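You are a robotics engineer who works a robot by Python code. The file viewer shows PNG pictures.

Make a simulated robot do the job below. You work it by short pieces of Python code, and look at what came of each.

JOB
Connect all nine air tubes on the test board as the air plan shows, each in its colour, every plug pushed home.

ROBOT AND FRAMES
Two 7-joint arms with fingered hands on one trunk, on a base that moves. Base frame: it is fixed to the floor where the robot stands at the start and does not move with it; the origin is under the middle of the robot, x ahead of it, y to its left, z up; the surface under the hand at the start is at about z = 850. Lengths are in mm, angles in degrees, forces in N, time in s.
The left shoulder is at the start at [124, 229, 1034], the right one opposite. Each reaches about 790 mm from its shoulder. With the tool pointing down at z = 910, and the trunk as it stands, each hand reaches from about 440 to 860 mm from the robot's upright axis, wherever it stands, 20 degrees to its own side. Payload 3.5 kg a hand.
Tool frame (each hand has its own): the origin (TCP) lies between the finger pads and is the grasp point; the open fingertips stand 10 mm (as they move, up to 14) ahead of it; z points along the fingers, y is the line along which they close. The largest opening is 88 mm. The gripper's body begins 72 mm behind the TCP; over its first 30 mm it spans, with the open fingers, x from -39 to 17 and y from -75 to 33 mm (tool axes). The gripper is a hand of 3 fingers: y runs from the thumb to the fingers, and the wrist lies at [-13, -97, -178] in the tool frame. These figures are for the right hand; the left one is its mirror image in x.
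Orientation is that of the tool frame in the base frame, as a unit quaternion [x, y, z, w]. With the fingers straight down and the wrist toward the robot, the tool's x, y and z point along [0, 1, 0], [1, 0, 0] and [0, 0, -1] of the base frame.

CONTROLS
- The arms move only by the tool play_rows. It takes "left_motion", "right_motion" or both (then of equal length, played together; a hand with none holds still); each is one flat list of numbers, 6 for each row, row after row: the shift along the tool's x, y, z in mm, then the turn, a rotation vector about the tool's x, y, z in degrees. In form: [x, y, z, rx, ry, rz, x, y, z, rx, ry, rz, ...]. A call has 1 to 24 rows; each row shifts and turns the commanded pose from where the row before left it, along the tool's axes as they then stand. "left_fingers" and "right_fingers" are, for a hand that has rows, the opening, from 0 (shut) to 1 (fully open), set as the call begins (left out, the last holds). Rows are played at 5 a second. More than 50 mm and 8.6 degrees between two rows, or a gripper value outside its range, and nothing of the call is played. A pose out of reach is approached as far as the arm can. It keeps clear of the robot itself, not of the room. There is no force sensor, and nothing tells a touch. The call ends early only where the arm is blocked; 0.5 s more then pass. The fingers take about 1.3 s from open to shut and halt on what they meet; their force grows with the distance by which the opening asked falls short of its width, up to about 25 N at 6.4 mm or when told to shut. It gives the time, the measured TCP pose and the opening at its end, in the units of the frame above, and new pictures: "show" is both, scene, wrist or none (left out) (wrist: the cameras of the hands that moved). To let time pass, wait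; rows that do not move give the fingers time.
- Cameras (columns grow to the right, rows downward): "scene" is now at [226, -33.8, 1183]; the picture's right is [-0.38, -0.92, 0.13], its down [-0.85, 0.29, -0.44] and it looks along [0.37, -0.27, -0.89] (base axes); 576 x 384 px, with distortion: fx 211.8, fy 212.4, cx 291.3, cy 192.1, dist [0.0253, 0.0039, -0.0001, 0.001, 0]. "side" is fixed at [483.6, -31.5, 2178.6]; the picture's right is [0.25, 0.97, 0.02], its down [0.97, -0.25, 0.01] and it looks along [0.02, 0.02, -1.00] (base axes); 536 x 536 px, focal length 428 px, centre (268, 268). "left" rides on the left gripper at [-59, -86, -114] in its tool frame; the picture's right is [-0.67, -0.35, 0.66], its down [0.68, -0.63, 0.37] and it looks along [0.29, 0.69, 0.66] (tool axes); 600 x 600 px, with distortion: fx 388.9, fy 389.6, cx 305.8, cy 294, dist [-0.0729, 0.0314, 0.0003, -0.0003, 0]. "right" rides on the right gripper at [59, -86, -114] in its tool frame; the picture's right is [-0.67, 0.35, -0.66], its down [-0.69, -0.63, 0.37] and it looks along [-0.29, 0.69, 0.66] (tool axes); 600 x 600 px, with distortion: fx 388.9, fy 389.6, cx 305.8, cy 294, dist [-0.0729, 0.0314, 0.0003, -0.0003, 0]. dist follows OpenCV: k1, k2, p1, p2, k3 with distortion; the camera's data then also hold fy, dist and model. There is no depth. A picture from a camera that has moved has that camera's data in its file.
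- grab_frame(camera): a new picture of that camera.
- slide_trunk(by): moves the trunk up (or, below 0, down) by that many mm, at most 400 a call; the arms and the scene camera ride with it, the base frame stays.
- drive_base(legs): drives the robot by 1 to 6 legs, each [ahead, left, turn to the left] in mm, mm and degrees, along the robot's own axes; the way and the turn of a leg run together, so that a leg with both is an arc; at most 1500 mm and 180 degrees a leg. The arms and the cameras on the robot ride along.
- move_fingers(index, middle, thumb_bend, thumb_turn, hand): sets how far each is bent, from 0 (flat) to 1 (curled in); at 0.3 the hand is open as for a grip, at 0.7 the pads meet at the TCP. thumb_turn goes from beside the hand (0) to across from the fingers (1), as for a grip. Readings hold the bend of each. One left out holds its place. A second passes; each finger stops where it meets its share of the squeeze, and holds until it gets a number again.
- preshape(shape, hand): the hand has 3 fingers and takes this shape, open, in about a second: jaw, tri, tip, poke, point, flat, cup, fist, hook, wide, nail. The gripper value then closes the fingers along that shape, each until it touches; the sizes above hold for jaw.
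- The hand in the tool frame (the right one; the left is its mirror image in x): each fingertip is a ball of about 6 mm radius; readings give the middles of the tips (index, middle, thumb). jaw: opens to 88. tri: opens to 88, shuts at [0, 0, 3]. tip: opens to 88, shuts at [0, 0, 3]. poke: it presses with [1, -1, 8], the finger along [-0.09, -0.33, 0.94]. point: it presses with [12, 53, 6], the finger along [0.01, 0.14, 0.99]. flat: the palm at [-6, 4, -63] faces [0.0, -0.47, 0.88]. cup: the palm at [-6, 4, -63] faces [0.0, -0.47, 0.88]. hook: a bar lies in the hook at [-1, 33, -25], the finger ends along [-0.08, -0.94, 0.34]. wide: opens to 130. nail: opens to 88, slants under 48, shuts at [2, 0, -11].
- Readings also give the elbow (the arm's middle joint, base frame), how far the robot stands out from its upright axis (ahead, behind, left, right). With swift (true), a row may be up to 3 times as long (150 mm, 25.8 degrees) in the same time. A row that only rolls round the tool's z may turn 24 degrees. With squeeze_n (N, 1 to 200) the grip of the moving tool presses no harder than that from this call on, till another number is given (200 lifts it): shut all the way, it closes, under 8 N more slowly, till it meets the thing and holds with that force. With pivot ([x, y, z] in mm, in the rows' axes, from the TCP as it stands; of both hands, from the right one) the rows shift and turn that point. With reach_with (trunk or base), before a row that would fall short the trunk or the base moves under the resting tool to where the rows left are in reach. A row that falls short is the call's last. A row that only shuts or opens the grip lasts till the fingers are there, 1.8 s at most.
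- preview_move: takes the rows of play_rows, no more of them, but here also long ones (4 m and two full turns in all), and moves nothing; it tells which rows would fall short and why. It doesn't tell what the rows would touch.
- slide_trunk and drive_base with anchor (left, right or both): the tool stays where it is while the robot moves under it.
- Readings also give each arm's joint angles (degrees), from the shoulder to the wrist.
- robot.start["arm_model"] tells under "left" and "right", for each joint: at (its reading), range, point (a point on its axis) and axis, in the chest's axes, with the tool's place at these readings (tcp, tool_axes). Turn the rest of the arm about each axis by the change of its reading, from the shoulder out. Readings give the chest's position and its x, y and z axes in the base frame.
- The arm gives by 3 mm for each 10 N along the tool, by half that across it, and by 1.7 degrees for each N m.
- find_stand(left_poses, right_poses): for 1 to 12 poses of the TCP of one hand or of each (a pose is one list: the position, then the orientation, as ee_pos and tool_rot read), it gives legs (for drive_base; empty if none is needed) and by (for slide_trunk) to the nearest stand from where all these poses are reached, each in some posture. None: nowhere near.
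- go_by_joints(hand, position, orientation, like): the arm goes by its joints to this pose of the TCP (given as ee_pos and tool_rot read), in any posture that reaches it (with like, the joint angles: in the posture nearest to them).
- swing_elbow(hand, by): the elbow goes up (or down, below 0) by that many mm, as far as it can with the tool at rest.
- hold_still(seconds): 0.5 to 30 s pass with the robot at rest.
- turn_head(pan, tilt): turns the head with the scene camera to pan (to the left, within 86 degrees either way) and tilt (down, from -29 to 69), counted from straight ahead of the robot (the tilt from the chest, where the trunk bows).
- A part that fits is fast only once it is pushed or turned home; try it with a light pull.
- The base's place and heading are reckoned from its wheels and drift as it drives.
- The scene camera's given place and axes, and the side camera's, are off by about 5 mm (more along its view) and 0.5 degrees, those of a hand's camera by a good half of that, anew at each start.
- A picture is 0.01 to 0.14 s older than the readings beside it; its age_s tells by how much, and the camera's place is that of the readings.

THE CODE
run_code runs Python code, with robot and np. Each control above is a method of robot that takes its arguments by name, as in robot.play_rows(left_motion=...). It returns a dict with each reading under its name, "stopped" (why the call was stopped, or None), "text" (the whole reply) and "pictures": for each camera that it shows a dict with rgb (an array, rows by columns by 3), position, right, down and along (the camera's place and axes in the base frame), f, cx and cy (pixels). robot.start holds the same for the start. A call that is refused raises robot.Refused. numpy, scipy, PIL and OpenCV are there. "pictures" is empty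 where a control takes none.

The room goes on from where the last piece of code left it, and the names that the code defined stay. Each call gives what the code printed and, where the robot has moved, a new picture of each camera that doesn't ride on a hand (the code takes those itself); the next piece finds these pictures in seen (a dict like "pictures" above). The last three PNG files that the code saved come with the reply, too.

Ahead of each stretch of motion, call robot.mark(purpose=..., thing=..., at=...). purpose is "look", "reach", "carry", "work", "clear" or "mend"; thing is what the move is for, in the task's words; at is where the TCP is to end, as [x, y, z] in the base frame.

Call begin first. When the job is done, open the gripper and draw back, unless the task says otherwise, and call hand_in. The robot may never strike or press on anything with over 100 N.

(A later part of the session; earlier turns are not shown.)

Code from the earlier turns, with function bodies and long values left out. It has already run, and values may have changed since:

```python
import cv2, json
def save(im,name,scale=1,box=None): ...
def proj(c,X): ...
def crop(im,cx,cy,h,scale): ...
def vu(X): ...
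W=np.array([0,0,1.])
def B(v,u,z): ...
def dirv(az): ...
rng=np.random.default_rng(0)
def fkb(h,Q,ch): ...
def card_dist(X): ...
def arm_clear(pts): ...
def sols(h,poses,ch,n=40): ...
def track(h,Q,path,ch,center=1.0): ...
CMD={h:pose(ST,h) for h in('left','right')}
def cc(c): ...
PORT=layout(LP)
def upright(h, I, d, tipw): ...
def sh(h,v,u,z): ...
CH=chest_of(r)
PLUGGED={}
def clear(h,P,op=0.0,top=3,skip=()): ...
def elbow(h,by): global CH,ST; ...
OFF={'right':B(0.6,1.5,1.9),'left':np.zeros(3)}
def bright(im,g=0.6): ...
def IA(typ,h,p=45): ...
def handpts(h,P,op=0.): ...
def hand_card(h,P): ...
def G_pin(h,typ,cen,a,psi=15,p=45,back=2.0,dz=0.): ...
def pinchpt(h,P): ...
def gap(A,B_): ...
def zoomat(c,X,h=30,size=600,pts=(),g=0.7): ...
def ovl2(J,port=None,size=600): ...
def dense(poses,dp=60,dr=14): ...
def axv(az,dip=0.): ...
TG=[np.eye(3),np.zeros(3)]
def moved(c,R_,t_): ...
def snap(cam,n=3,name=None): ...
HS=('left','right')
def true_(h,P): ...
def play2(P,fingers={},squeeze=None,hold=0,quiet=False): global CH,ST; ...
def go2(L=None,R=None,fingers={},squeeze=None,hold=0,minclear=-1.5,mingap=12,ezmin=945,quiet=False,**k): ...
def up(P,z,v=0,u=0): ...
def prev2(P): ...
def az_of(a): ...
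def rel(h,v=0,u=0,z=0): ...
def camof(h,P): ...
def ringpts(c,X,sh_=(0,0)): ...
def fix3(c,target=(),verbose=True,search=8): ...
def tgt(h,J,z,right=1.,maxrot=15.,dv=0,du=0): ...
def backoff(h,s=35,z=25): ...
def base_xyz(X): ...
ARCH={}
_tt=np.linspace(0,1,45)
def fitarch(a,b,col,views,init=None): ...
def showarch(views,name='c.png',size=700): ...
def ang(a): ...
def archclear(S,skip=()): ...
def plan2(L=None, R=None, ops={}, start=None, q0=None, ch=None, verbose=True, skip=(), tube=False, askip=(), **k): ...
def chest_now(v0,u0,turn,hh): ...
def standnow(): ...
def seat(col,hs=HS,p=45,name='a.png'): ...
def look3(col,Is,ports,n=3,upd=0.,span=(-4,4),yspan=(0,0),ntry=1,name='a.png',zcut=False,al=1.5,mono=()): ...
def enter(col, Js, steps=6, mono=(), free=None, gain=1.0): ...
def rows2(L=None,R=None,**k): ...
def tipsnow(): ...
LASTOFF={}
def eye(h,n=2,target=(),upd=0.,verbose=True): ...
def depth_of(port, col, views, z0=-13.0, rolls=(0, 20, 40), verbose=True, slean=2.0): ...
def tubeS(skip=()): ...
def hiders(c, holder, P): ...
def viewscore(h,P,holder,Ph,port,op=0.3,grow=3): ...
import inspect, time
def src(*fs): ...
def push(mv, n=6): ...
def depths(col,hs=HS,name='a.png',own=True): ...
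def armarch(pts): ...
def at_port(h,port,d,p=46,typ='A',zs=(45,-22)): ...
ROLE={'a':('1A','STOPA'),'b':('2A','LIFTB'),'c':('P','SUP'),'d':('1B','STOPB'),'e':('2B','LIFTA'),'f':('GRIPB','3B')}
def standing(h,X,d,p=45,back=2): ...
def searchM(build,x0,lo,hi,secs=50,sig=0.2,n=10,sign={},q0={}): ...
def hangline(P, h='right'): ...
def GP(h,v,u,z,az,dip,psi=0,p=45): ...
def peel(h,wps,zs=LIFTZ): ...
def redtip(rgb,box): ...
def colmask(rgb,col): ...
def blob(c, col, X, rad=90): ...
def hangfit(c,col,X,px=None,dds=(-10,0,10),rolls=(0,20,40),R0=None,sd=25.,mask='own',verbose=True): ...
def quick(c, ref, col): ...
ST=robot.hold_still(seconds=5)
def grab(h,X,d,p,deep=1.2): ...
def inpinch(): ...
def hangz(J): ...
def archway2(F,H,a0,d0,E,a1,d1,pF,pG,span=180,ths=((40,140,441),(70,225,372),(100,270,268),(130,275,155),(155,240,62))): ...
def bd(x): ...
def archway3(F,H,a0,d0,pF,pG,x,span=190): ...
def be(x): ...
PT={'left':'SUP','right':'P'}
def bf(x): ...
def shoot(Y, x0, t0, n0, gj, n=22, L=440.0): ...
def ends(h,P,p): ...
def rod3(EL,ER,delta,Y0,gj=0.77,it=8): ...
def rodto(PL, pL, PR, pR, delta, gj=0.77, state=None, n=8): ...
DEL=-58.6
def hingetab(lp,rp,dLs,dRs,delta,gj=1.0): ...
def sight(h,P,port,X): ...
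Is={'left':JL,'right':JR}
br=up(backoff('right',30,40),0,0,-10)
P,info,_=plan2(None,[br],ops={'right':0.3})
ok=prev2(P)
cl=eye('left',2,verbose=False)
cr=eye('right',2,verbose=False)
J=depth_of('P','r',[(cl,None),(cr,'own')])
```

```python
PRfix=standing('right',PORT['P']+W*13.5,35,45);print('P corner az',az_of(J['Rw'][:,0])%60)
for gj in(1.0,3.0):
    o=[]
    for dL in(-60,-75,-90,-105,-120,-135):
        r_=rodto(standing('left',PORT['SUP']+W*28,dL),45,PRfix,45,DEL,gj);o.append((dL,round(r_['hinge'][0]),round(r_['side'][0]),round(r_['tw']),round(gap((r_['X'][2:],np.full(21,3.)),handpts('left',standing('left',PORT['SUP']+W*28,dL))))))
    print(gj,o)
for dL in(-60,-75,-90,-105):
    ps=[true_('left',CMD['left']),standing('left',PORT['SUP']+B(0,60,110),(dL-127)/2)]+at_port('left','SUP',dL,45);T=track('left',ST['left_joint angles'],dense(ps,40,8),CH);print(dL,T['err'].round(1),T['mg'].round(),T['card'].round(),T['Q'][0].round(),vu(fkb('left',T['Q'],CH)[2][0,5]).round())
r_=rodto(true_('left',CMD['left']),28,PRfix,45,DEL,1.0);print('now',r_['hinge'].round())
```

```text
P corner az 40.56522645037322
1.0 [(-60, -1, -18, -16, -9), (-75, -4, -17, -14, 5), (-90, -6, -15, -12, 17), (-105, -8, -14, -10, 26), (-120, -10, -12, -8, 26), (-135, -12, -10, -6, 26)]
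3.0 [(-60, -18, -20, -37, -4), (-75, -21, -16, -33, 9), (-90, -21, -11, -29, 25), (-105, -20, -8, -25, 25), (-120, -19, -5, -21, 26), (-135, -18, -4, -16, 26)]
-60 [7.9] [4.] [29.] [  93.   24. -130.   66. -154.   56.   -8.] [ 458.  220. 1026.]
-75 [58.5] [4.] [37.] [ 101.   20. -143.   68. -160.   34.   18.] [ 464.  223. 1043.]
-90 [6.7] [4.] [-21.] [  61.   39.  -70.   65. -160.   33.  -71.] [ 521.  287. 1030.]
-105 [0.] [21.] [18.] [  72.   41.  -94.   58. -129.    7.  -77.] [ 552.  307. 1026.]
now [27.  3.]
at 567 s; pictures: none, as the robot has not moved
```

```python
dL=-108;PLf=upright('left',IA('A','left',46),dL,PORT['SUP']+W*2)
r_=rodto(PLf,46,PRfix,45,DEL,1.5);Xr=r_['X'][::-1];Xr=np.array([np.interp(_tt,np.linspace(0,1,len(Xr)),Xr[:,j]) for j in range(3)]).T
ARCH['P-SUP']=dict(X=Xr,col='r',a='P',b='SUP');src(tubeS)
def obs_search(h,holder,Ph,port,X0,dr_,n=500,span=(60,80,50),minarch=15,pr=(35,65),op=0.3,top=6,skipown=None):
    own=camof(holder,Ph)['position'];ro=PORT[port]-own;ro/=np.linalg.norm(ro);out=[];P0=true_(h,CMD[h])
    for i in range(n):
        X=X0+B(*(rng.uniform(-1,1,3)*span));d=rng.uniform(*dr_);p=rng.uniform(*pr);P=standing(h,X,d,p);v_,dist,az,dip=viewscore(h,P,holder,Ph,port,op)
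        if v_<0.8: continue
        r2=(PORT[port]-camof(h,P)['position'])/dist;verg=np.degrees(np.arccos(ro@r2));s=v_*np.sin(np.radians(min(verg,70)))*min(1,270/dist)-0.0004*np.linalg.norm(P[0]-P0[0])
        out.append((s,v_,vu(X).round(),round(d),round(p),round(dist),round(az),round(dip),round(verg),P))
    out.sort(key=lambda o:-o[0]);res=[]
    for o in out:
        P=o[-1]
        if clear(h,P,op,1)[0][1]<14 or archclear(handpts(h,P,op))[0]<minarch or hand_card(h,P)<30 or gap(handpts(h,P,op),handpts(holder,Ph))<30: continue
        T=track(h,ST[h+'_joint angles'],dense([P0,P],50,12),CH)
        if T['err'][0]>1 or T['mg'][0]<12 or T['card'][0]<15 or T['hist'][:,0,1].min()<4 or T['ez'][0]<950: continue
        res.append(o);print(np.round(o[:2],2),*o[2:-1],'arch',round(archclear(handpts(h,P,op))[0]),T['Q'][0].round())
        if len(res)>=top: break
    return res
OB=obs_search('right','left',PLf,'SUP',B(460,110,985),(10,100),n=900,span=(90,80,55))
```

```text
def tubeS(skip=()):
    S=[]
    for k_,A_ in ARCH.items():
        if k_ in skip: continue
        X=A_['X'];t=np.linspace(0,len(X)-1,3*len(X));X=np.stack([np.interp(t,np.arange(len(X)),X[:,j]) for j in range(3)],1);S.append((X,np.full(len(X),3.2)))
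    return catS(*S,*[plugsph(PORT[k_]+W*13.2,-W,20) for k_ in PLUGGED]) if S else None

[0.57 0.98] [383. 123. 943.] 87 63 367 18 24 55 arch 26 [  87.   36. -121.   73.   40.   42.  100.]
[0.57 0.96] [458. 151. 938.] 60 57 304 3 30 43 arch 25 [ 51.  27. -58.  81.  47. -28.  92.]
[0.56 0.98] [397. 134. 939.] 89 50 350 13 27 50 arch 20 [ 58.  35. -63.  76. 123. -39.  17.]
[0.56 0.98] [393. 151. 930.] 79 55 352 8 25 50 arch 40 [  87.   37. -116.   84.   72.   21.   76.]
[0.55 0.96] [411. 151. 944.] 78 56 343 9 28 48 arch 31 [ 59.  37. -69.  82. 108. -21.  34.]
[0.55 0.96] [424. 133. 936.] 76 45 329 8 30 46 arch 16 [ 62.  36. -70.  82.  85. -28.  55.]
at 567 s; pictures: none, as the robot has not moved
```

```python
Pobs=up(OB[1][-1],4);PLw=standing('left',B(556,405,975),-125,66)
robot.mark(purpose="mend",thing="tip the red plug upright in the left fingers",at=base_xyz(PLw[0]))
P,info,_=plan2([PLw],[Pobs],ops={'right':0.3},dp=20,dr=5,askip=('P-SUP',));assert prev2(P)
play2(P,hold=8)
Is['left']=seat('r',('left',),p=38,name='b.png')['left'];tipsnow();inpinch()
```

```text
left {'err': 0.0, 'mg': 22, 'ez': 1237, 'card': 70, 'self': 288, 'clear': ('index/lift', 76.5, 2), 'q': [69, 79, -109, 77, -129, -57, -45], 'arch': (304, '3A-GRIPA', 1), 'archend': 324}
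   right {'err': 0.0, 'mg': 38, 'ez': 988, 'card': 91, 'self': 89, 'clear': ('thumb/plugP', 21.4, 5), 'q': [50, 26, -56, 82, 48, -29, 90], 'arch': (26, '4B-TUCKA', 6), 'archend': 26}
   {'gap': (229, 0), 'rows': 6}
every row is in reach
left vu [559.3 405.5 978.1] meas-cmd(vu) [-4.1 -2.9  4.8] rot [ 0.1 -0.1  0.1] w 10.1 q [  67   79 -106   77 -131  -56  -44] elbow [ 400.   688.5 1234.6] t 569.6 stopped: None
right vu [458.8 150.5 943.6] meas-cmd(vu) [-5.  -1.9  7.1] rot [-0.2 -0.2  0.1] w 30.1 q [ 53  28 -61  82  43 -27  98] elbow [  28.4  -42.5 1069.2] t 569.6 stopped: None
left pads off their flats (deg) [-5.  5.] along [ 0.7 -2.4] pitch 40 sup 0.88
569.6 {'left': ([[0.4, 10.1, 4.0], [-0.8, -12.2, 1.7]], 10.1), 'right': ([[-0.3, 19.2, 3.0], [0.6, -20.7, 2.4]], 30.1)}
left centre-pinch in tool [-0.  -0.1  1.4] along 1.0 yaw 1.4
right centre-pinch in tool [-0.5  0.   0.7] along 0.9 yaw -0.2
at 570 s; pictures: scene, side, b.png
```

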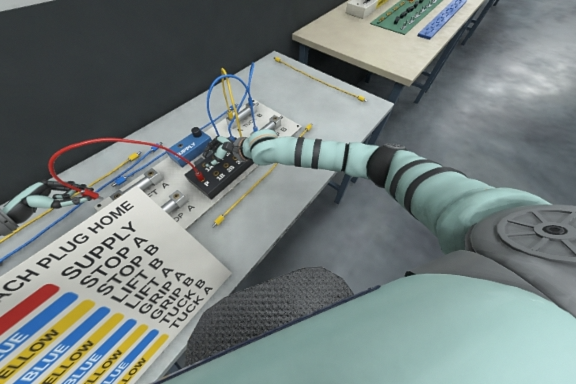

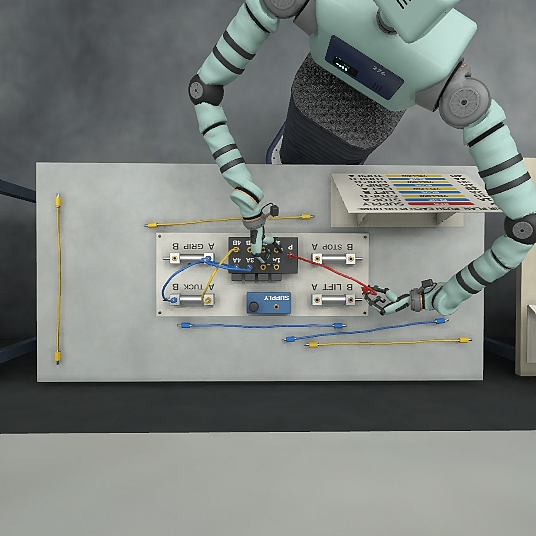

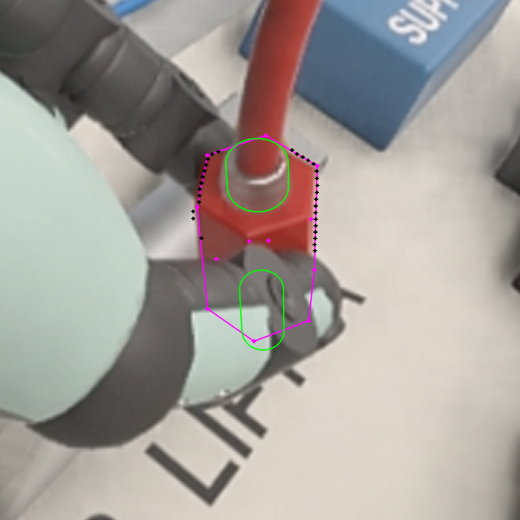

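```python
ST=robot.hold_still(seconds=3)
rows2([rel('left')],None,fingers={'left':0},squeeze=25,quiet=True)
Is['left']=seat('r',('left',),p=50,name='b.png')['left'];inpinch()
I_=Is['left'];wl=[standing('left',B(600,270,1000),-115,I_['p']),upright('left',I_,dL,PORT['SUP']+B(0,10,45)),upright('left',I_,dL,PORT['SUP']+W*9)]
P,info,_=plan2(wl,None,dp=40,dr=7,askip=('P-SUP',));assert prev2(P) and info['left']['card']>15 and I_['p']>42
robot.mark(purpose="carry",thing="red plug to SUPPLY",at=base_xyz(wl[-1][0]))
play2(P,hold=1)
ARCH_red=ARCH.pop('P-SUP')
Js=look3('r',{'left':I_},PT,2,upd=0.8,span=(-10,6),yspan=(-4,4),ntry=2);tipsnow()
```

```text
left pads off their flats (deg) [-3.  1.] along [ 0.3 -2. ] pitch 44 sup 0.81
left centre-pinch in tool [-0.8 -0.1  0.3] along -0.4 yaw 0.5
right centre-pinch in tool [-0.5  0.   0.7] along 0.9 yaw -0.2
   left {'err': 0.0, 'mg': 28, 'ez': 1214, 'card': 58, 'self': 212, 'clear': ('index/supply', 29.0, 9), 'q': [83, 42, -111, 59, -117, 0, -73], 'arch': (129, '3A-GRIPA', 9), 'archend': 129}
   {'gap': (108, 9), 'rows': 9}
every row is in reach
left vu [614.2 150.3 937.8] meas-cmd(vu) [-3.1 -4.   5.2] rot [-0.2  0.2 -0.1] w 7.0 q [  82   43 -109   61 -142    1  -51] elbow [ 428.   490.2 1216.2] t 579.2 stopped: None
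left tip-SUP [2.  1.3 7.9] (coarse [1.4 1.2 8.4] ) lean [-1.5  3.7] p 47.2 yaw -2.1 along 0.8 sup [0.85 0.85] med 0.23 true-cmd [-3.5 -3.3  4.5] nfix 0 5
579.2 {'left': ([[0.4, 9.3, 3.7], [0.1, -10.6, 1.9]], 7.0), 'right': ([[-0.3, 19.2, 3.0], [0.6, -20.7, 2.4]], 30.1)}
at 580 s; pictures: scene, side, b.png, a.png
```

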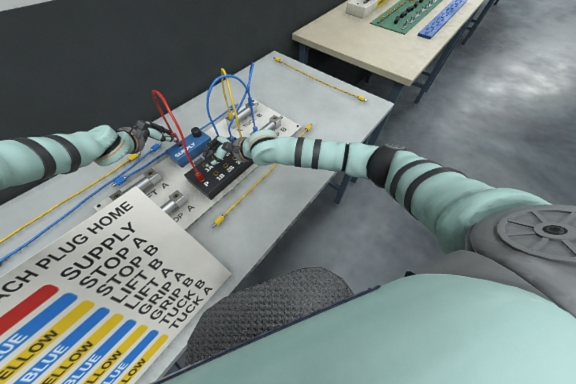

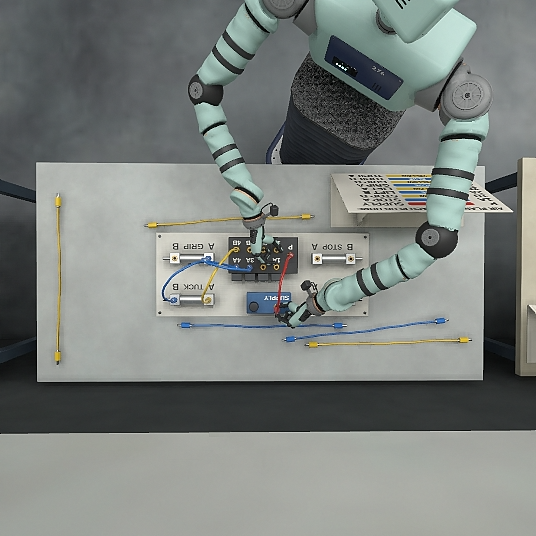

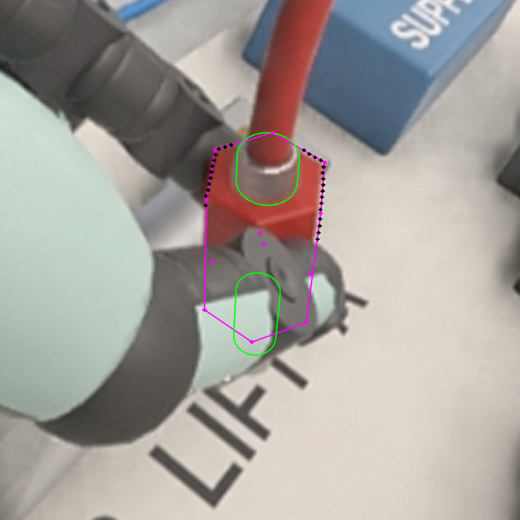

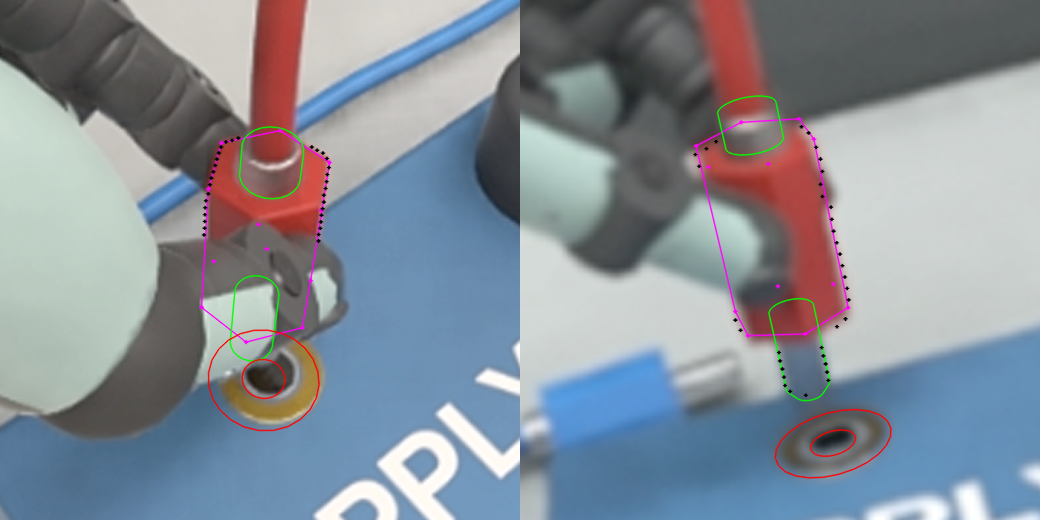

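```python
_s=inspect.getsource(ringpts).replace("or min(bi,bo)<-14","or (min(bi,bo)<-14 and not sup) or (sup and bo>-14)").replace("    k=cc(c)\n","    k=cc(c);sup=np.linalg.norm(X-PORT['SUP'])<5\n",1)
exec(_s)
cl=snap('left',3);cr=snap('right',3)
for c in(cl,cr):
    o=ringpts(c,PORT['SUP']);print(c['cam'],len(o),np.round(o[::3],1).tolist() if len(o) else '')
dl_=fix3(cl,('SUP',));dr_=fix3(cr,('SUP',))
def ringimg(c,port,h=14,size=500):
    k=cc(c);X=PORT[port];ctr=proj(k,X);hp=h*k['f']/np.linalg.norm(X-k['position']);s=size/2/hp;im=cv2.resize(crop(c,ctr[0],ctr[1],hp,s),(size,size));an=np.linspace(0,6.283,40)
    for r_ in(3.3,4.9,8.6):
        for q in proj(k,X+np.stack([np.cos(an),np.sin(an),0*an],1)*r_): cv2.circle(im,tuple(int(round(x)) for x in (q-ctr+hp)*s),1,(255,0,255),-1)
    return im
save(np.hstack([ringimg(dl_,'SUP'),ringimg(dr_,'SUP')]),'a.png');print(vu(PORT['SUP']))
```

```text
left 28 [[0.9, 3.9, 6.9], [1.3, 3.8, 6.8], [1.7, 3.8, 7.0], [2.1, 4.0, 7.4], [2.5, 4.5, 7.8], [2.9, 5.0, 8.3], [3.3, 5.6, 8.8], [3.7, 6.3, 9.4], [4.1, 6.8, 9.8], [4.5, 7.0, 9.9]]
right 14 [[0.8, 5.1, 8.8], [1.2, 5.0, 8.2], [1.6, 4.7, 8.0], [4.5, 5.3, 8.4], [4.8, 5.6, 8.8]]
left fix (array([ 0.2,  1.4, -0.4]), array([ 0.02, -0.01, -0.  ]), 'SUP(-0.0,0.0)')
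right fix (array([-0.5, -1.1,  0.1]), array([0.03, 0.03, 0.49]), '1A(0.1,0.2) 1B(0.0,-0.0) 2B(0.0,-0.1) SUP(0.0,0.3) STOPA(0.0,0.1) LIFTA(-0.1,-0.1)')
[609.9 149.8 900.2]
at 580 s; pictures: a.png
```

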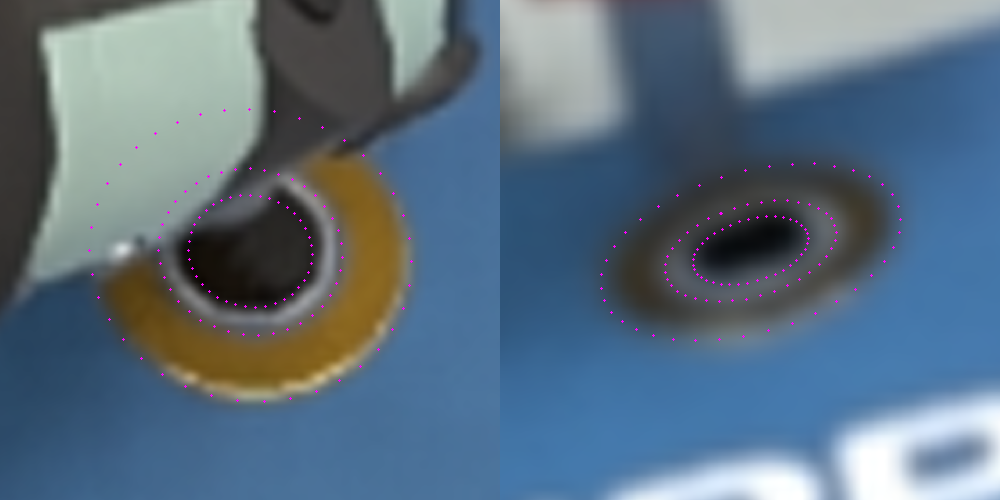

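```python
CORR={h:np.zeros(3) for h in HS}
def eye(h,n=2,target=(),upd=0.,verbose=True):
    c0=snap(h,n);best=None;rep=c0['tool'][0]-CMD[h][0];base=LASTOFF.get(h,OFF[h])
    for o in(0.5*rep+0.5*base,rep,base,base+W*3,rep+W*1.5,rep-W*1.5):
        c=moved(c0,np.eye(3),o-rep);c=fix3(c,target,False)
        if best is None or c['nfix']>best['nfix']: best=c
        if best['nfix']>=3: break
    c=best if best['nfix'] else moved(c0,np.eye(3),CORR[h] if target else 0*rep)
    c.setdefault('nfix',0);c.setdefault('fixed',[]);o=c['tool'][0]-CMD[h][0];c['off']=o
    good=c['nfix']>=2 or (c['nfix']==1 and c['fixed'][0] in target)
    if good: LASTOFF[h]=o;CORR[h]=0.5*CORR[h]+0.5*(o-rep) if CORR[h].any() else o-rep
    if upd and good: OFF[h]=OFF[h]*(1-upd)+o*upd
    if verbose: print(h,'fix by',' '.join(c['fixed']),'true-cmd',vu(o))
    return c
LASTOFF['left']=dl_['tool'][0]-CMD['left'][0]
Js=look3('r',Js,PT,3,upd=0.8,span=(0,0))
robot.mark(purpose="work",thing="red plug into SUPPLY",at=base_xyz(tgt('left',Js['left'],-1.2)[0]))
FR={};Js,ok=enter('r',Js,2,free=FR);print(ok);tipsnow()
```

```text
left tip-SUP [1.7 1.6 6. ] (coarse [1.3 1.5 6. ] ) lean [-4.3  4.1] p 46.8 yaw -4.9 along 2.3 sup [0.84 0.83] med 0.19 true-cmd [-3.3 -1.9  4.1] nfix 1 6
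   left hover
left tip-SUP [ 0.8 -0.9  2. ] (coarse [ 0.7 -1.1  1.9] ) lean [ 0.9 -2.3] p 44.8 yaw -3.5 along 2.4 sup [0.84 0.82] med 0.21 true-cmd [-3.  -2.   4.2] nfix 1 6
   left in
left tip-SUP [ 2.1 -0.5 -1.3] (coarse [ 1.3 -0.6 -1.4] ) lean [ 4.9 -4.1] p 44.3 yaw 0.7 along 1.9 sup [0.84 0.81] med 0.20 true-cmd [-2.9 -2.   3.5] nfix 1 5
True
583.4 {'left': ([[0.4, 9.3, 3.7], [0.1, -9.8, 1.6]], 7.0), 'right': ([[-0.3, 19.2, 3.0], [0.6, -20.7, 2.4]], 30.1)}
at 583 s; pictures: scene, side, a.png
```

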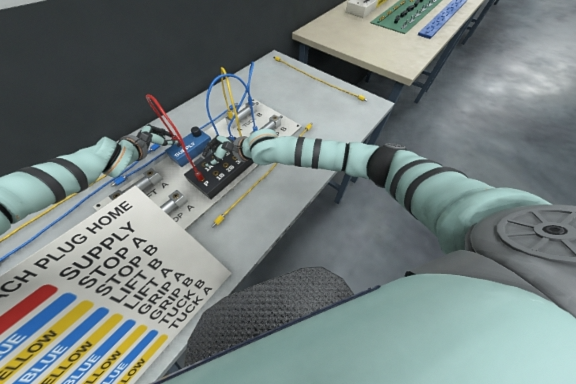

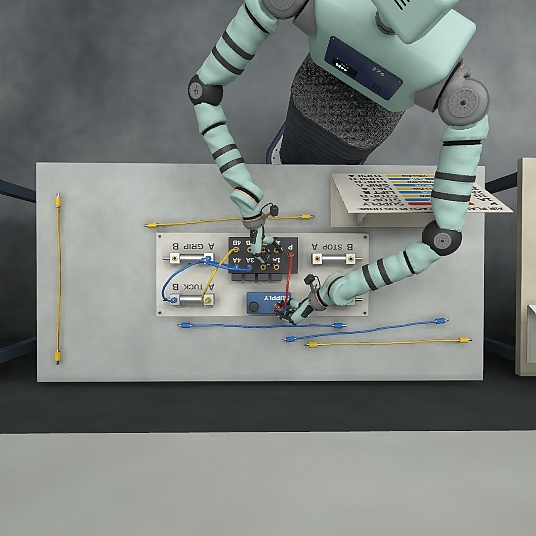

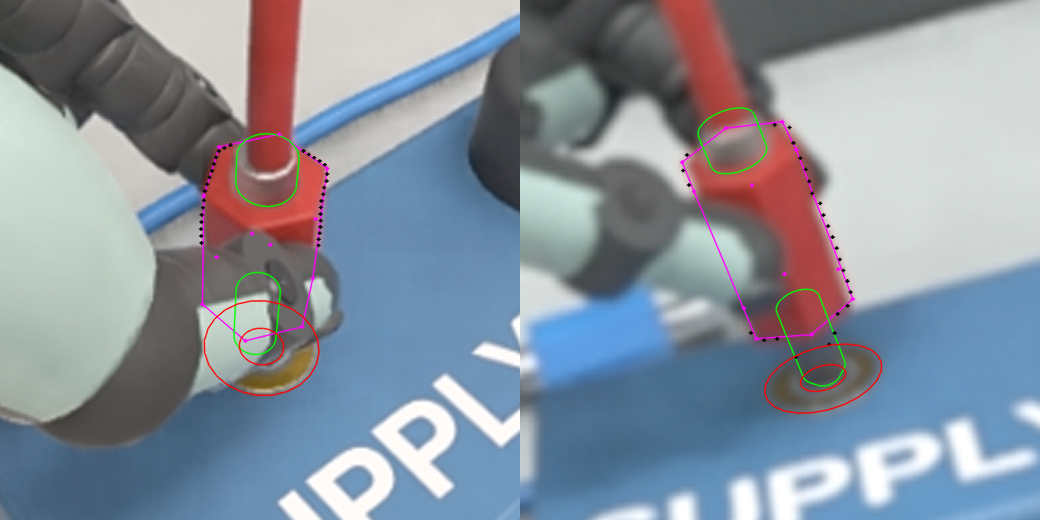

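```python
rows2([rel('left',0,-0.4,-1.5),rel('left',0,-0.8,-3)],None)
Js=look3('r',Js,PT,3,zcut=True,span=(0,0));tipsnow()
```

```text
left vu [608.2 152.5 928. ] meas-cmd(vu) [-4.4 -2.5  5.7] rot [-0.3  0.2 -0.1] w 7.0 q [  66   45  -81   64 -144   10  -77] elbow [ 422.3  528.9 1149.3] t 584.2 stopped: None
left tip-SUP [ 1.4 -1.2 -1.2] (coarse [ 0.3 -0.7 -0.9] ) lean [ 6.  -4.1] p 44.6 yaw 1.9 along 1.7 sup [0.84 0.79] med 0.23 true-cmd [-4.2 -2.   6.3] nfix 0 6
584.2 {'left': ([[-1.3, 9.6, 4.1], [0.1, -9.8, 1.6]], 7.0), 'right': ([[-0.3, 19.2, 3.0], [0.6, -20.7, 2.4]], 30.1)}
at 584 s; pictures: scene, side, a.png
```

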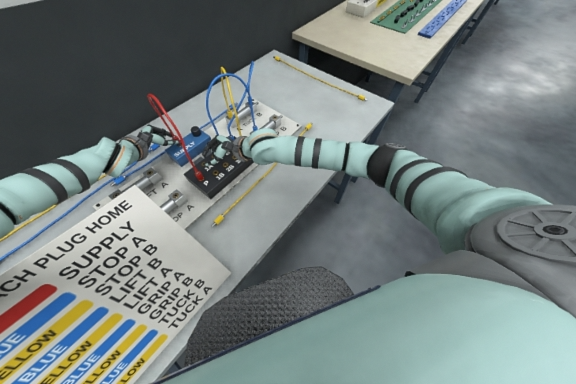

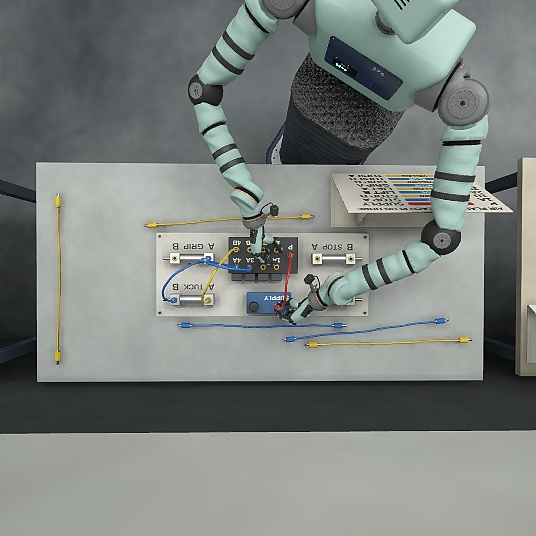

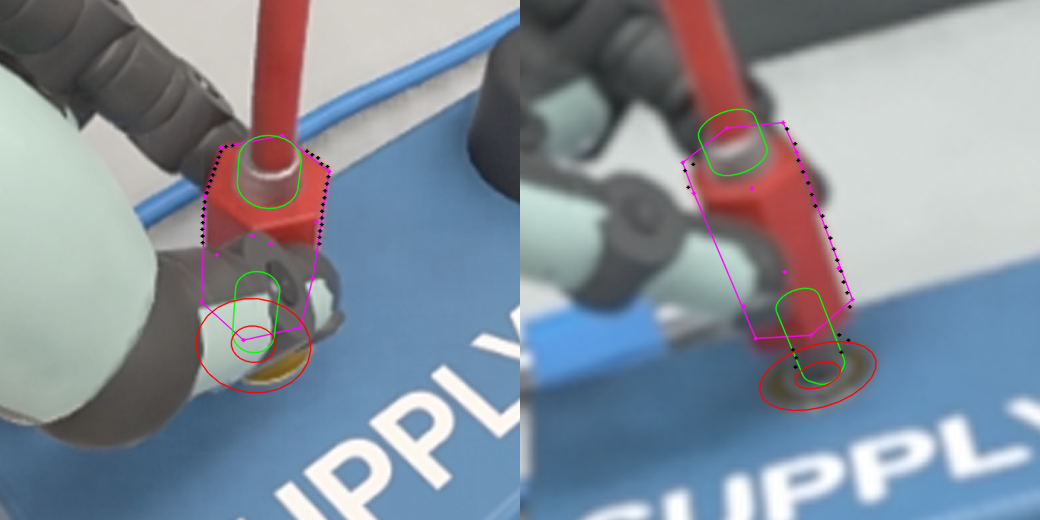

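```python
cr=eye('right',3,('SUP',));cl=eye('left',3,('SUP',))
J=depth_of('SUP','r',[(cr,hiders(cr,'left',cl['tool']))],z0=-6,slean=3.)
save(np.hstack([ovl2(J,'SUP',520),zoomat(cr,PORT['SUP']+W*12,24,520)]),'a.png')
```

```text
right fix by 1A 1B 2B SUP STOPA LIFTA true-cmd [-5.8 -3.5  8.7]
left fix by  true-cmd [-4.2 -2.   6.3]
SUP depth 3.9 lean [ 0.  -1.4] sup 0.83 med 0.43 [29]
at 584 s; pictures: a.png
```

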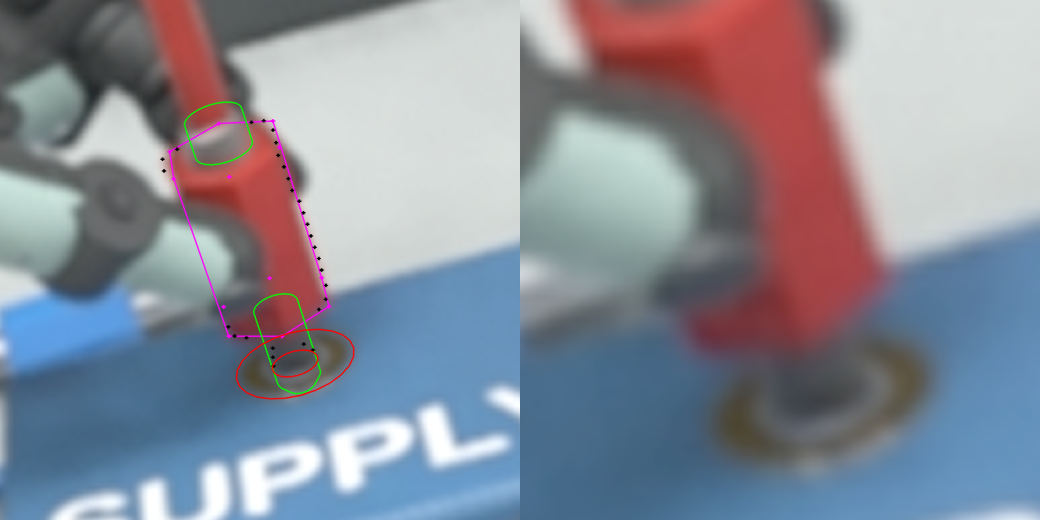

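```python
def cardnow(h='left'):
    pts=fkb(h,np.array([ST[h+'_joint angles']],float),CH)[2];print(h,'card clearance',arm_clear(pts).round(),'elbow',vu(pts[0,3]).round(),'read',vu(TG[0]@np.array(ST[h+'_elbow'])+TG[1]).round() if h+'_elbow' in ST else [k for k in ST if 'elbow' in k],'shoulder',vu(pts[0,1]).round())
cardnow()
sdn=snap('side',2);save(cv2.resize(bright(sdn['rgb'])[130:290,330:530],(1000,800),interpolation=cv2.INTER_CUBIC),'a.png')
```

```text
left card clearance [3.] elbow [ 412.  544. 1150.] read [ 413.  542. 1149.] shoulder [ 122.  560. 1237.]
at 584 s; pictures: a.png
```

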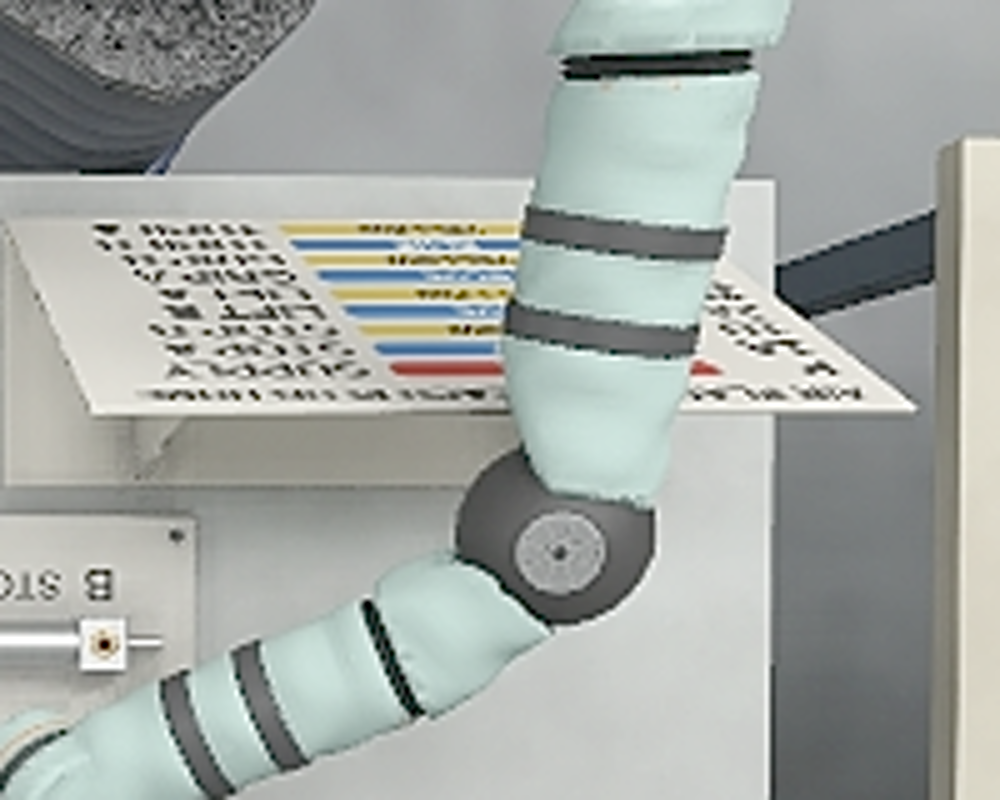

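```python
robot.mark(purpose="work",thing="push the red plug home in SUPPLY",at=base_xyz(sh('left',0,0,-18.5)[0]))
elbow('left',60);cardnow()
cr=eye('right',2,('SUP',),verbose=False);cl=eye('left',2,('SUP',))
J=depth_of('SUP','r',[(cr,hiders(cr,'left',cl['tool']))],z0=-6,slean=3.)
if J['depth']>2 and arm_clear(fkb('left',np.array([ST['left_joint angles']],float),CH)[2])[0]>30:
    push({'left':(0.3,-0.3,22.3-J['depth'])});cardnow()
    D=depths('r',('left',),own=False);tipsnow()
```

```text
left vu [608.6 152.4 927.6] meas-cmd(vu) [-3.9 -2.6  5.3] rot [-0.3  0.2 -0.1] w 7.7 q [  68   45  -84   64 -151    8  -67] elbow [ 422.3  530.1 1157.9] t 584.8 stopped: None
left card clearance [9.] elbow [ 414.  542. 1156.] read [ 413.  543. 1158.] shoulder [ 123.  560. 1238.]
left fix by  true-cmd [-4.  -2.1  5.9]
SUP depth 4.3 lean [ 0.  -1.1] sup 0.85 med 0.37 [27]
at 585 s; pictures: scene, side
```

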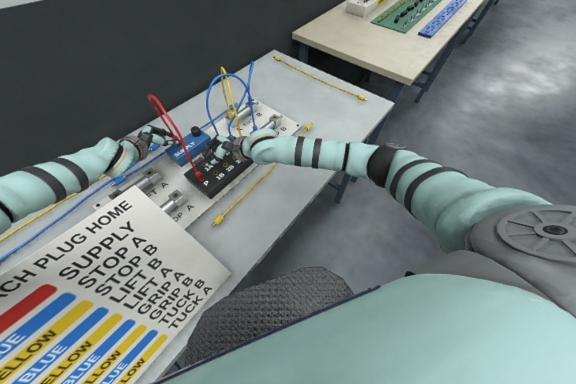

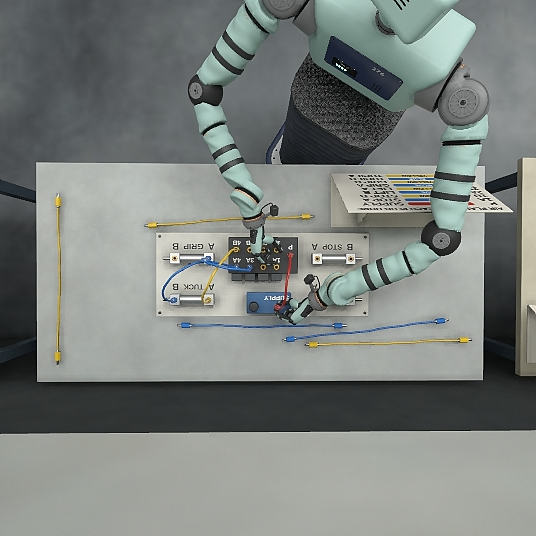

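```python
def ez(h): return (TG[0]@np.array(ST[h+'_elbow'])+TG[1])[2] if h+'_elbow' in ST else fkb(h,np.array([ST[h+'_joint angles']],float),CH)[2][0,3,2]
def cardc(h='left'): return float(arm_clear(fkb(h,np.array([ST[h+'_joint angles']],float),CH)[2])[0])
tot=0
for step in(6,6,6):
    rows2([rel('left',0.1,-0.1,-step/2),rel('left',0.1,-0.1,-step)],None);tot+=step;print(tot,round(ez('left')),round(cardc()))
    if cardc()<1: break
D=depths('r',('left',),own=False);tipsnow()
```

```text
left vu [608.9 151.8 923.6] meas-cmd(vu) [-3.8 -3.1  7.3] rot [-0.4  0.2  0.1] w 8.0 q [  67   44  -84   63 -151    8  -67] elbow [ 423.3  525.3 1154.5] t 585.7 stopped: None
6 1154 6
left vu [610.2 153.2 920.4] meas-cmd(vu) [-2.6 -1.7 10.1] rot [-0.6  0.1  0.1] w 8.4 q [  67   44  -83   62 -151    7  -67] elbow [ 422.7  524.  1151.5] t 586.8 stopped: None
12 1152 4
left vu [609.5 153.6 914.8] meas-cmd(vu) [-3.3 -1.1 10.5] rot [-0.6 -0.   0.1] w 8.4 q [  66   43  -82   61 -152    7  -68] elbow [ 418.2  523.6 1146.6] t 587.5 stopped: None
18 1147 0
SUP depth 13.3 lean [0.  0.2] sup 0.87 med 0.26 [26]
    left true-cmd [-2.5 -1.9 11.1] nfix 0 5
587.5 {'left': ([[-1.3, 9.1, 3.2], [-2.9, -10.9, 2.0]], 8.4), 'right': ([[-0.3, 19.2, 3.0], [0.6, -20.7, 2.4]], 30.1)}
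at 588 s; pictures: scene, side, a.png
```

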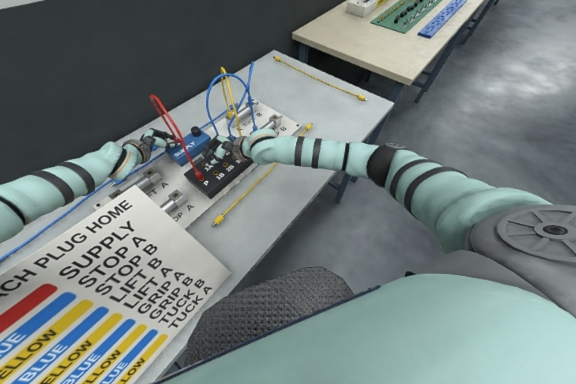

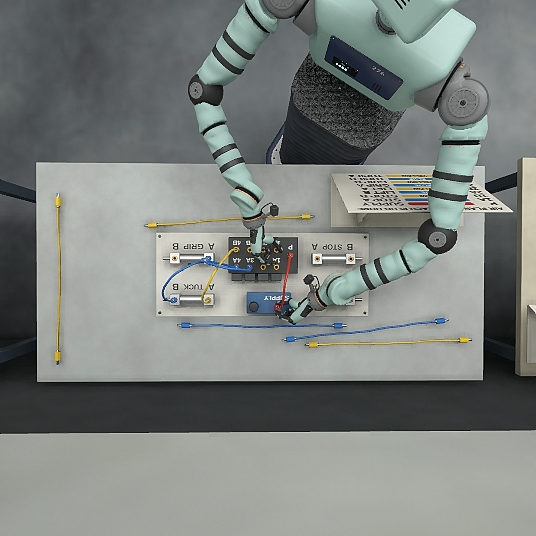

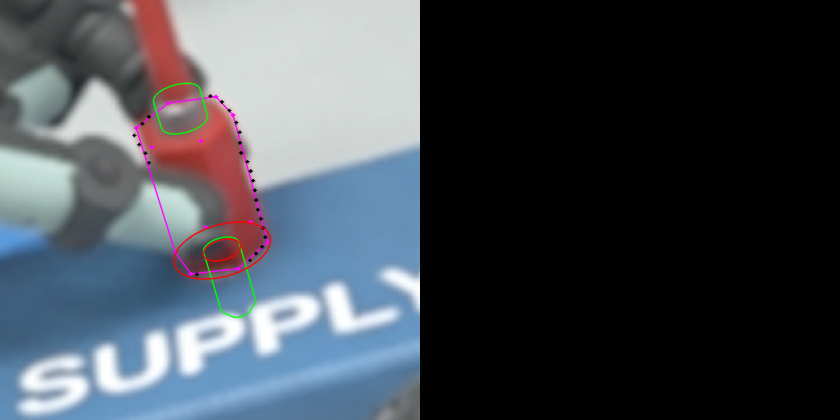

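```python
robot.mark(purpose="work",thing="light pull on the red plug in SUPPLY",at=base_xyz(sh('left',0,0,10.5)[0]))
rows2([rel('left',0,0,z) for z in(5,8.5,10.5)],None)
D=depths('r',('left',),own=False,name='b.png')
if D['left']>12.6:
    PLUGGED['SUP']='r';ARCH['P-SUP']=ARCH_red
    bl=up(backoff('left',40,45),0,5,0)
    P,info,_=plan2([bl],None,ops={'left':0.3});ok=prev2(P)
    robot.mark(purpose="clear",thing="red plug in SUPPLY",at=base_xyz(bl[0]))
    rows2([rel('left',0,0,-1)],None,fingers={'left':0.3},hold=1,quiet=True)
    P,info,_=plan2([bl],None,ops={'left':0.3},verbose=False);play2(P);print(cardc())
    D=depths('r',('left',),own=False)
    sd=snap('side',3);sc=snap('scene',3);A_=ARCH['P-SUP'];X=fitarch('P','SUP','r',[sd,sc],init=A_['X'].copy());showarch([sd,sc],'c.png',700)
```

```text
left vu [609.7 152.4 917.8] meas-cmd(vu) [-3.2 -2.3  3. ] rot [-0.4  0.2 -0.2] w 8.2 q [  66   44  -81   63 -147    8  -74] elbow [ 416.8  527.  1146.4] t 588.4 stopped: None
SUP depth 13.2 lean [ 0.  -0.4] sup 0.87 med 0.24 [25]
    left true-cmd [-3.5 -2.5  3.4] nfix 0 5
   left {'err': 0.0, 'mg': 26, 'ez': 1167, 'card': 19, 'self': 228, 'clear': ('index/plugSUP', 14.0, 1), 'q': [71, 53, -87, 71, -131, 7, -82], 'arch': (20, 'P-SUP', 1), 'archend': 37}
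   {'gap': (98, 0), 'rows': 2}
every row is in reach
left vu [624.7 191.4 965.3] meas-cmd(vu) [-2.  -2.3  5.5] rot [-0.4  0.2  0.1] w 28.9 q [  71   54  -87   72 -140    7  -73] elbow [ 430.5  563.2 1193.5] t 591.0 stopped: None
40.89126363981606
SUP depth 13.1 lean [-0.   0.5] sup 0.80 med 0.28 [15]
    left true-cmd [-4.  -0.9  4.7] nfix 0 5
P SUP cost 114 apex [ 532.1  162.6 1108.2]
at 591 s; pictures: scene, side, b.png, a.png, c.png
```

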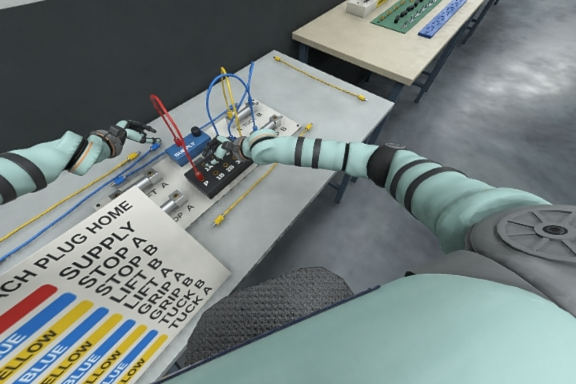

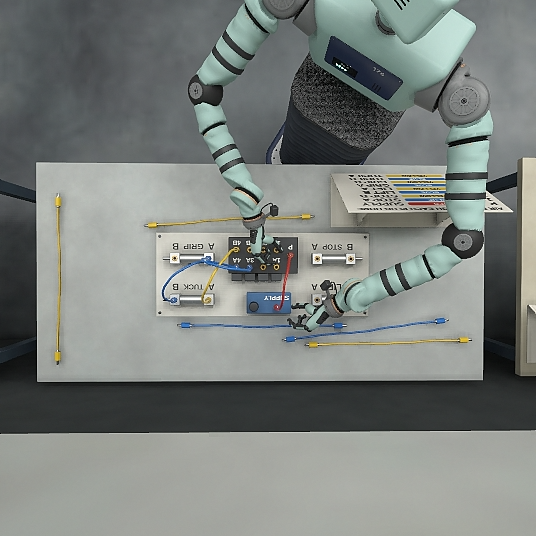

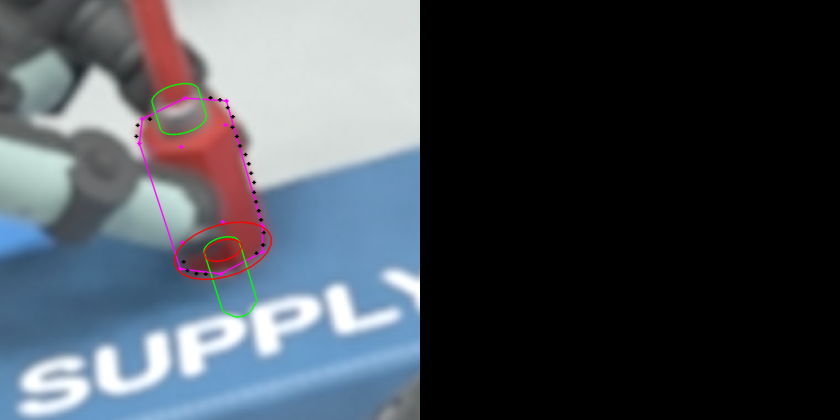

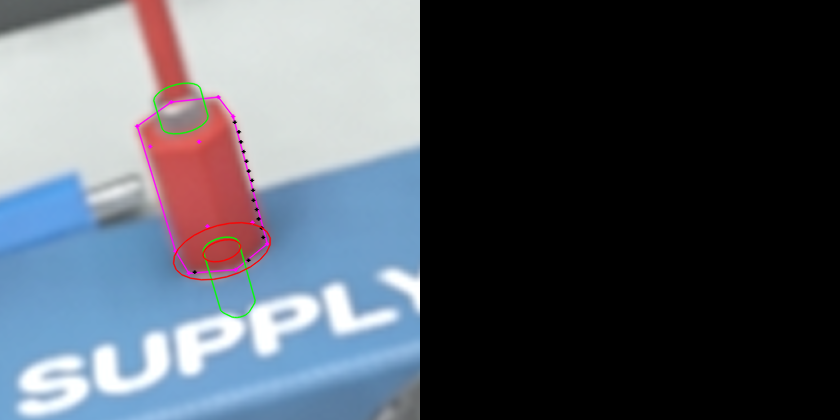

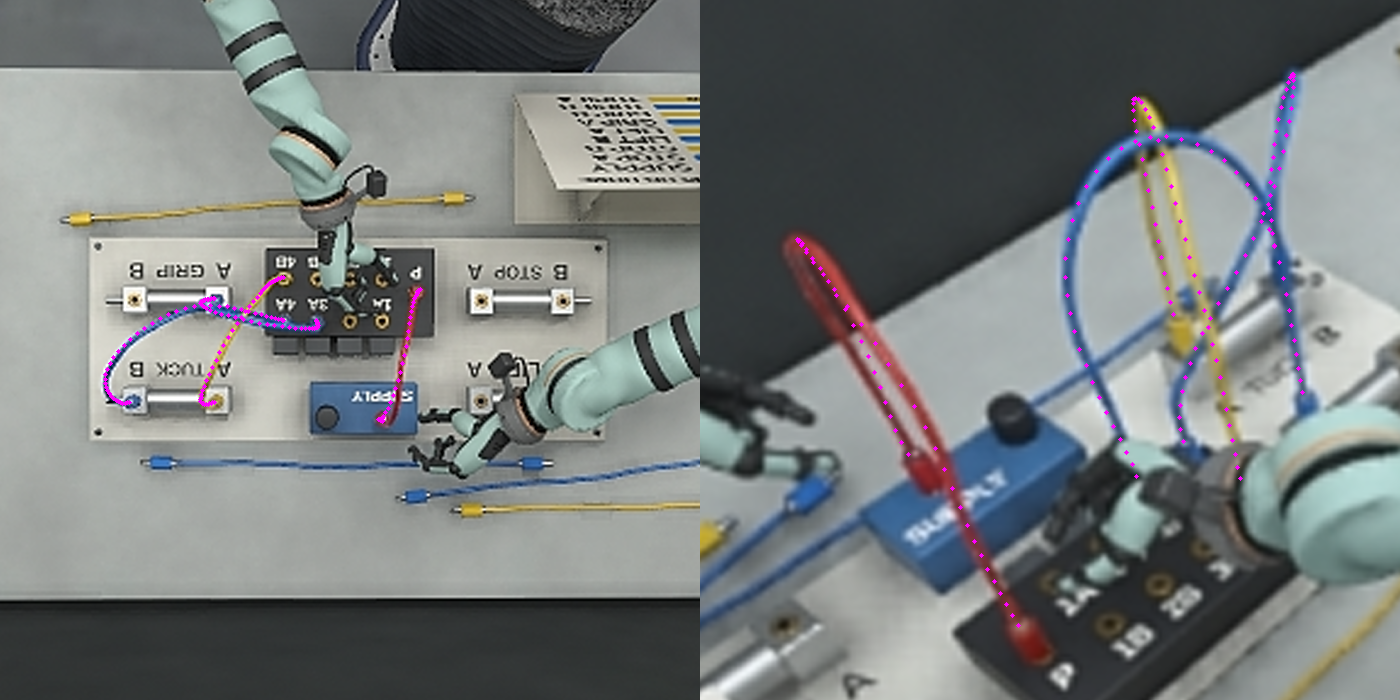

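```python
def routeM(h,segs,q0=None,n=12,sign=0,q6at=None):
    ch=chest_now(*segs[0][0])
    if q0 is None:
        S=[s for s in sols(h,[segs[0][1][0]],ch,n)[0] if s[0][5]*sign>=0]
        if not S: return None
        Q=np.array([s[0] for s in S])
    else: Q=np.atleast_2d(np.array(q0,float))
    Q0=Q.copy();det=[];last=None;ends=[]
    for st_,poses in segs:
        c2=chest_now(*st_)
        if last is not None: Q_=c2[1]@ch[1].T;poses=[(c2[0]+Q_@(last[0]-ch[0]),Q_@last[1])]+poses
        ch=c2;T=track(h,Q,dense(poses),ch);Q=T['Q'];last=poses[-1];H=T['hist'][1:];q2=H[:,:,1].min(0);q6=np.abs(H[:,:,5]).max(0);ends.append(Q)
        aa=armarch(fkb(h,H.reshape(-1,7),ch)[2]).reshape(H.shape[:2]).min(0)
        det.append(np.array([T['mg'],(T['ez']-925)/2,np.minimum(T['card']/1.8,min(hand_card(h,p_) for p_ in poses)/1.2)+5,T['self']/1.5+5,30-T['err']*10,(q2+2)*1.6,155-q6,aa/1.5+15,np.full(len(Q),99.)]))
    d=np.min(det,0);d[8]=np.abs(H[-3:,:,5]).min(0)+3;sc=d.min(0);i=int(sc.argmax())
    return dict(s=float(sc[i]),det=d[:,i].round().astype(int).tolist(),Q0=Q0[i].round().astype(int).tolist(),Q=Q[i].round().astype(int).tolist(),ends=[e[i] for e in ends])
HANG=np.array([48.,468.]);HD=-65
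def peelway(F,cen,az,p,aend=None,shift=np.zeros(3)):
    aend=az if aend is None else aend
    return [G_pin(F,'A',cen+W*hgt+shift*f,axv(az+ang(aend-az)*min(1,hgt/200),dp_),ps,p,2,0) for hgt,dp_,ps,f in((22,0,7,0),(100,-18,2,0.05),(210,-35,0,0.2),(340,-50,0,0.45),(500,HD,0,1))]
def archway4(F,H,a0,d0,pF,pG,E,a1,d1,am,span=190,dm=None):
    Gh='left' if F=='right' else 'right';w={F:[],Gh:[]}
    for th,x_,z in((45,140,438),(72,225,368),(100,268,268),(130,275,155),(155,240,62),(180,span,0)):
        f=(th-25)/155;a=np.interp(f,[0,0.45,1],[a0,am,a1]);X=H+(E-H)*f
        w[Gh].append(standing(Gh,X,np.interp(f,[0,0.45,1],[d0,(d0+d1)/2 if dm is None else dm,d1]),pG));w[F].append(G_pin(F,'A',X+dirv(a)*x_+W*z,axv(a,min(th-90,89.99)),0,pF[0]+(pF[1]-pF[0])*f,2,0))
    return w
def penal(w,extra=()):
    return min([40]+[archclear(handpts(h,p_,0.1))[0]/1.5+12 for h in w for p_ in w[h]]+[archclear((np.array([pinchpt(h,p_)-W*28]),np.array([5.])))[0]/1.2+8 for h in w for p_ in w[h]]+list(extra))
def mkfetch(k,cen,az,p,dL,dR,hov=(-25,-10,110)):
    rp,lp=ROLE[k];G0=G_pin('left','A',cen,axv(az),10,p)
    def b(x,parts=False):
        u0,t,hv,hu,hz,a0,de,am,a1,sv,su=x;S_=(-45,u0,t,201);H=B(hv,hu,hz);E=PORT[rp]+B(*hov)
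        w=archway4('left',H,a0,a0-de,(p+8,p+2),46,E,a1,dR,am);gr=standing('right',H,a0-de,46);pre=(gr[0]-dirv(a0-de)*35+W*12,gr[1])
        top=G_pin('left','A',H+dirv(a0)*HANG[0]+W*HANG[1],axv(a0,HD),0,p+4,2,0);pw=peelway('left',cen,az,p,shift=B(sv,su,0))
        col=np.array([H+W*z for z in range(-30,260,20)])
        pen=penal({'left':w['left'],'right':[pre,gr]+w['right']},[archclear((col,np.full(len(col),8.)))[0]/2,(card_dist(col).min()-8)/2,clear('right',gr,0.3,1)[0][1]/2])
        if parts: return dict(S=S_,H=H,pw=pw,top=top,pre=pre,gr=gr,w=w,G0=G0,a0=a0,d0=a0-de)
        return {'left':[(S_,[up(G0,35),G0]+pw+[top]+w['left']+at_port('left',lp,dL,p))],'right':[(S_,[pre,gr]+w['right']+at_port('right',rp,dR))]},pen
    return b
ba=mkfetch('a',B(672,345,858.6),90,49,-135,45)
sn=standnow();print(sn)
lo=[sn[1],sn[2],260,0,1000,50,20,40,45,-10,-100];hi=[sn[1],sn[2],560,330,1200,150,100,140,110,20,40]
BA=searchM(ba,[sn[1],sn[2],330,150,1060,100,55,85,65,0,-30],lo,hi,secs=150,sig=0.2,n=10)
```

```text
(np.float64(-45.2), np.float64(387.9), np.float64(-31.90979873770596), 200.0)
2630 tries; score -400 [388, -32, 330, 150, 1060, 100, 55, 85, 65, 0, -30] pen 32 (mg,ez,card,self,err,q2,q6,arch)
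at 591 s; pictures: none, as the robot has not moved
```

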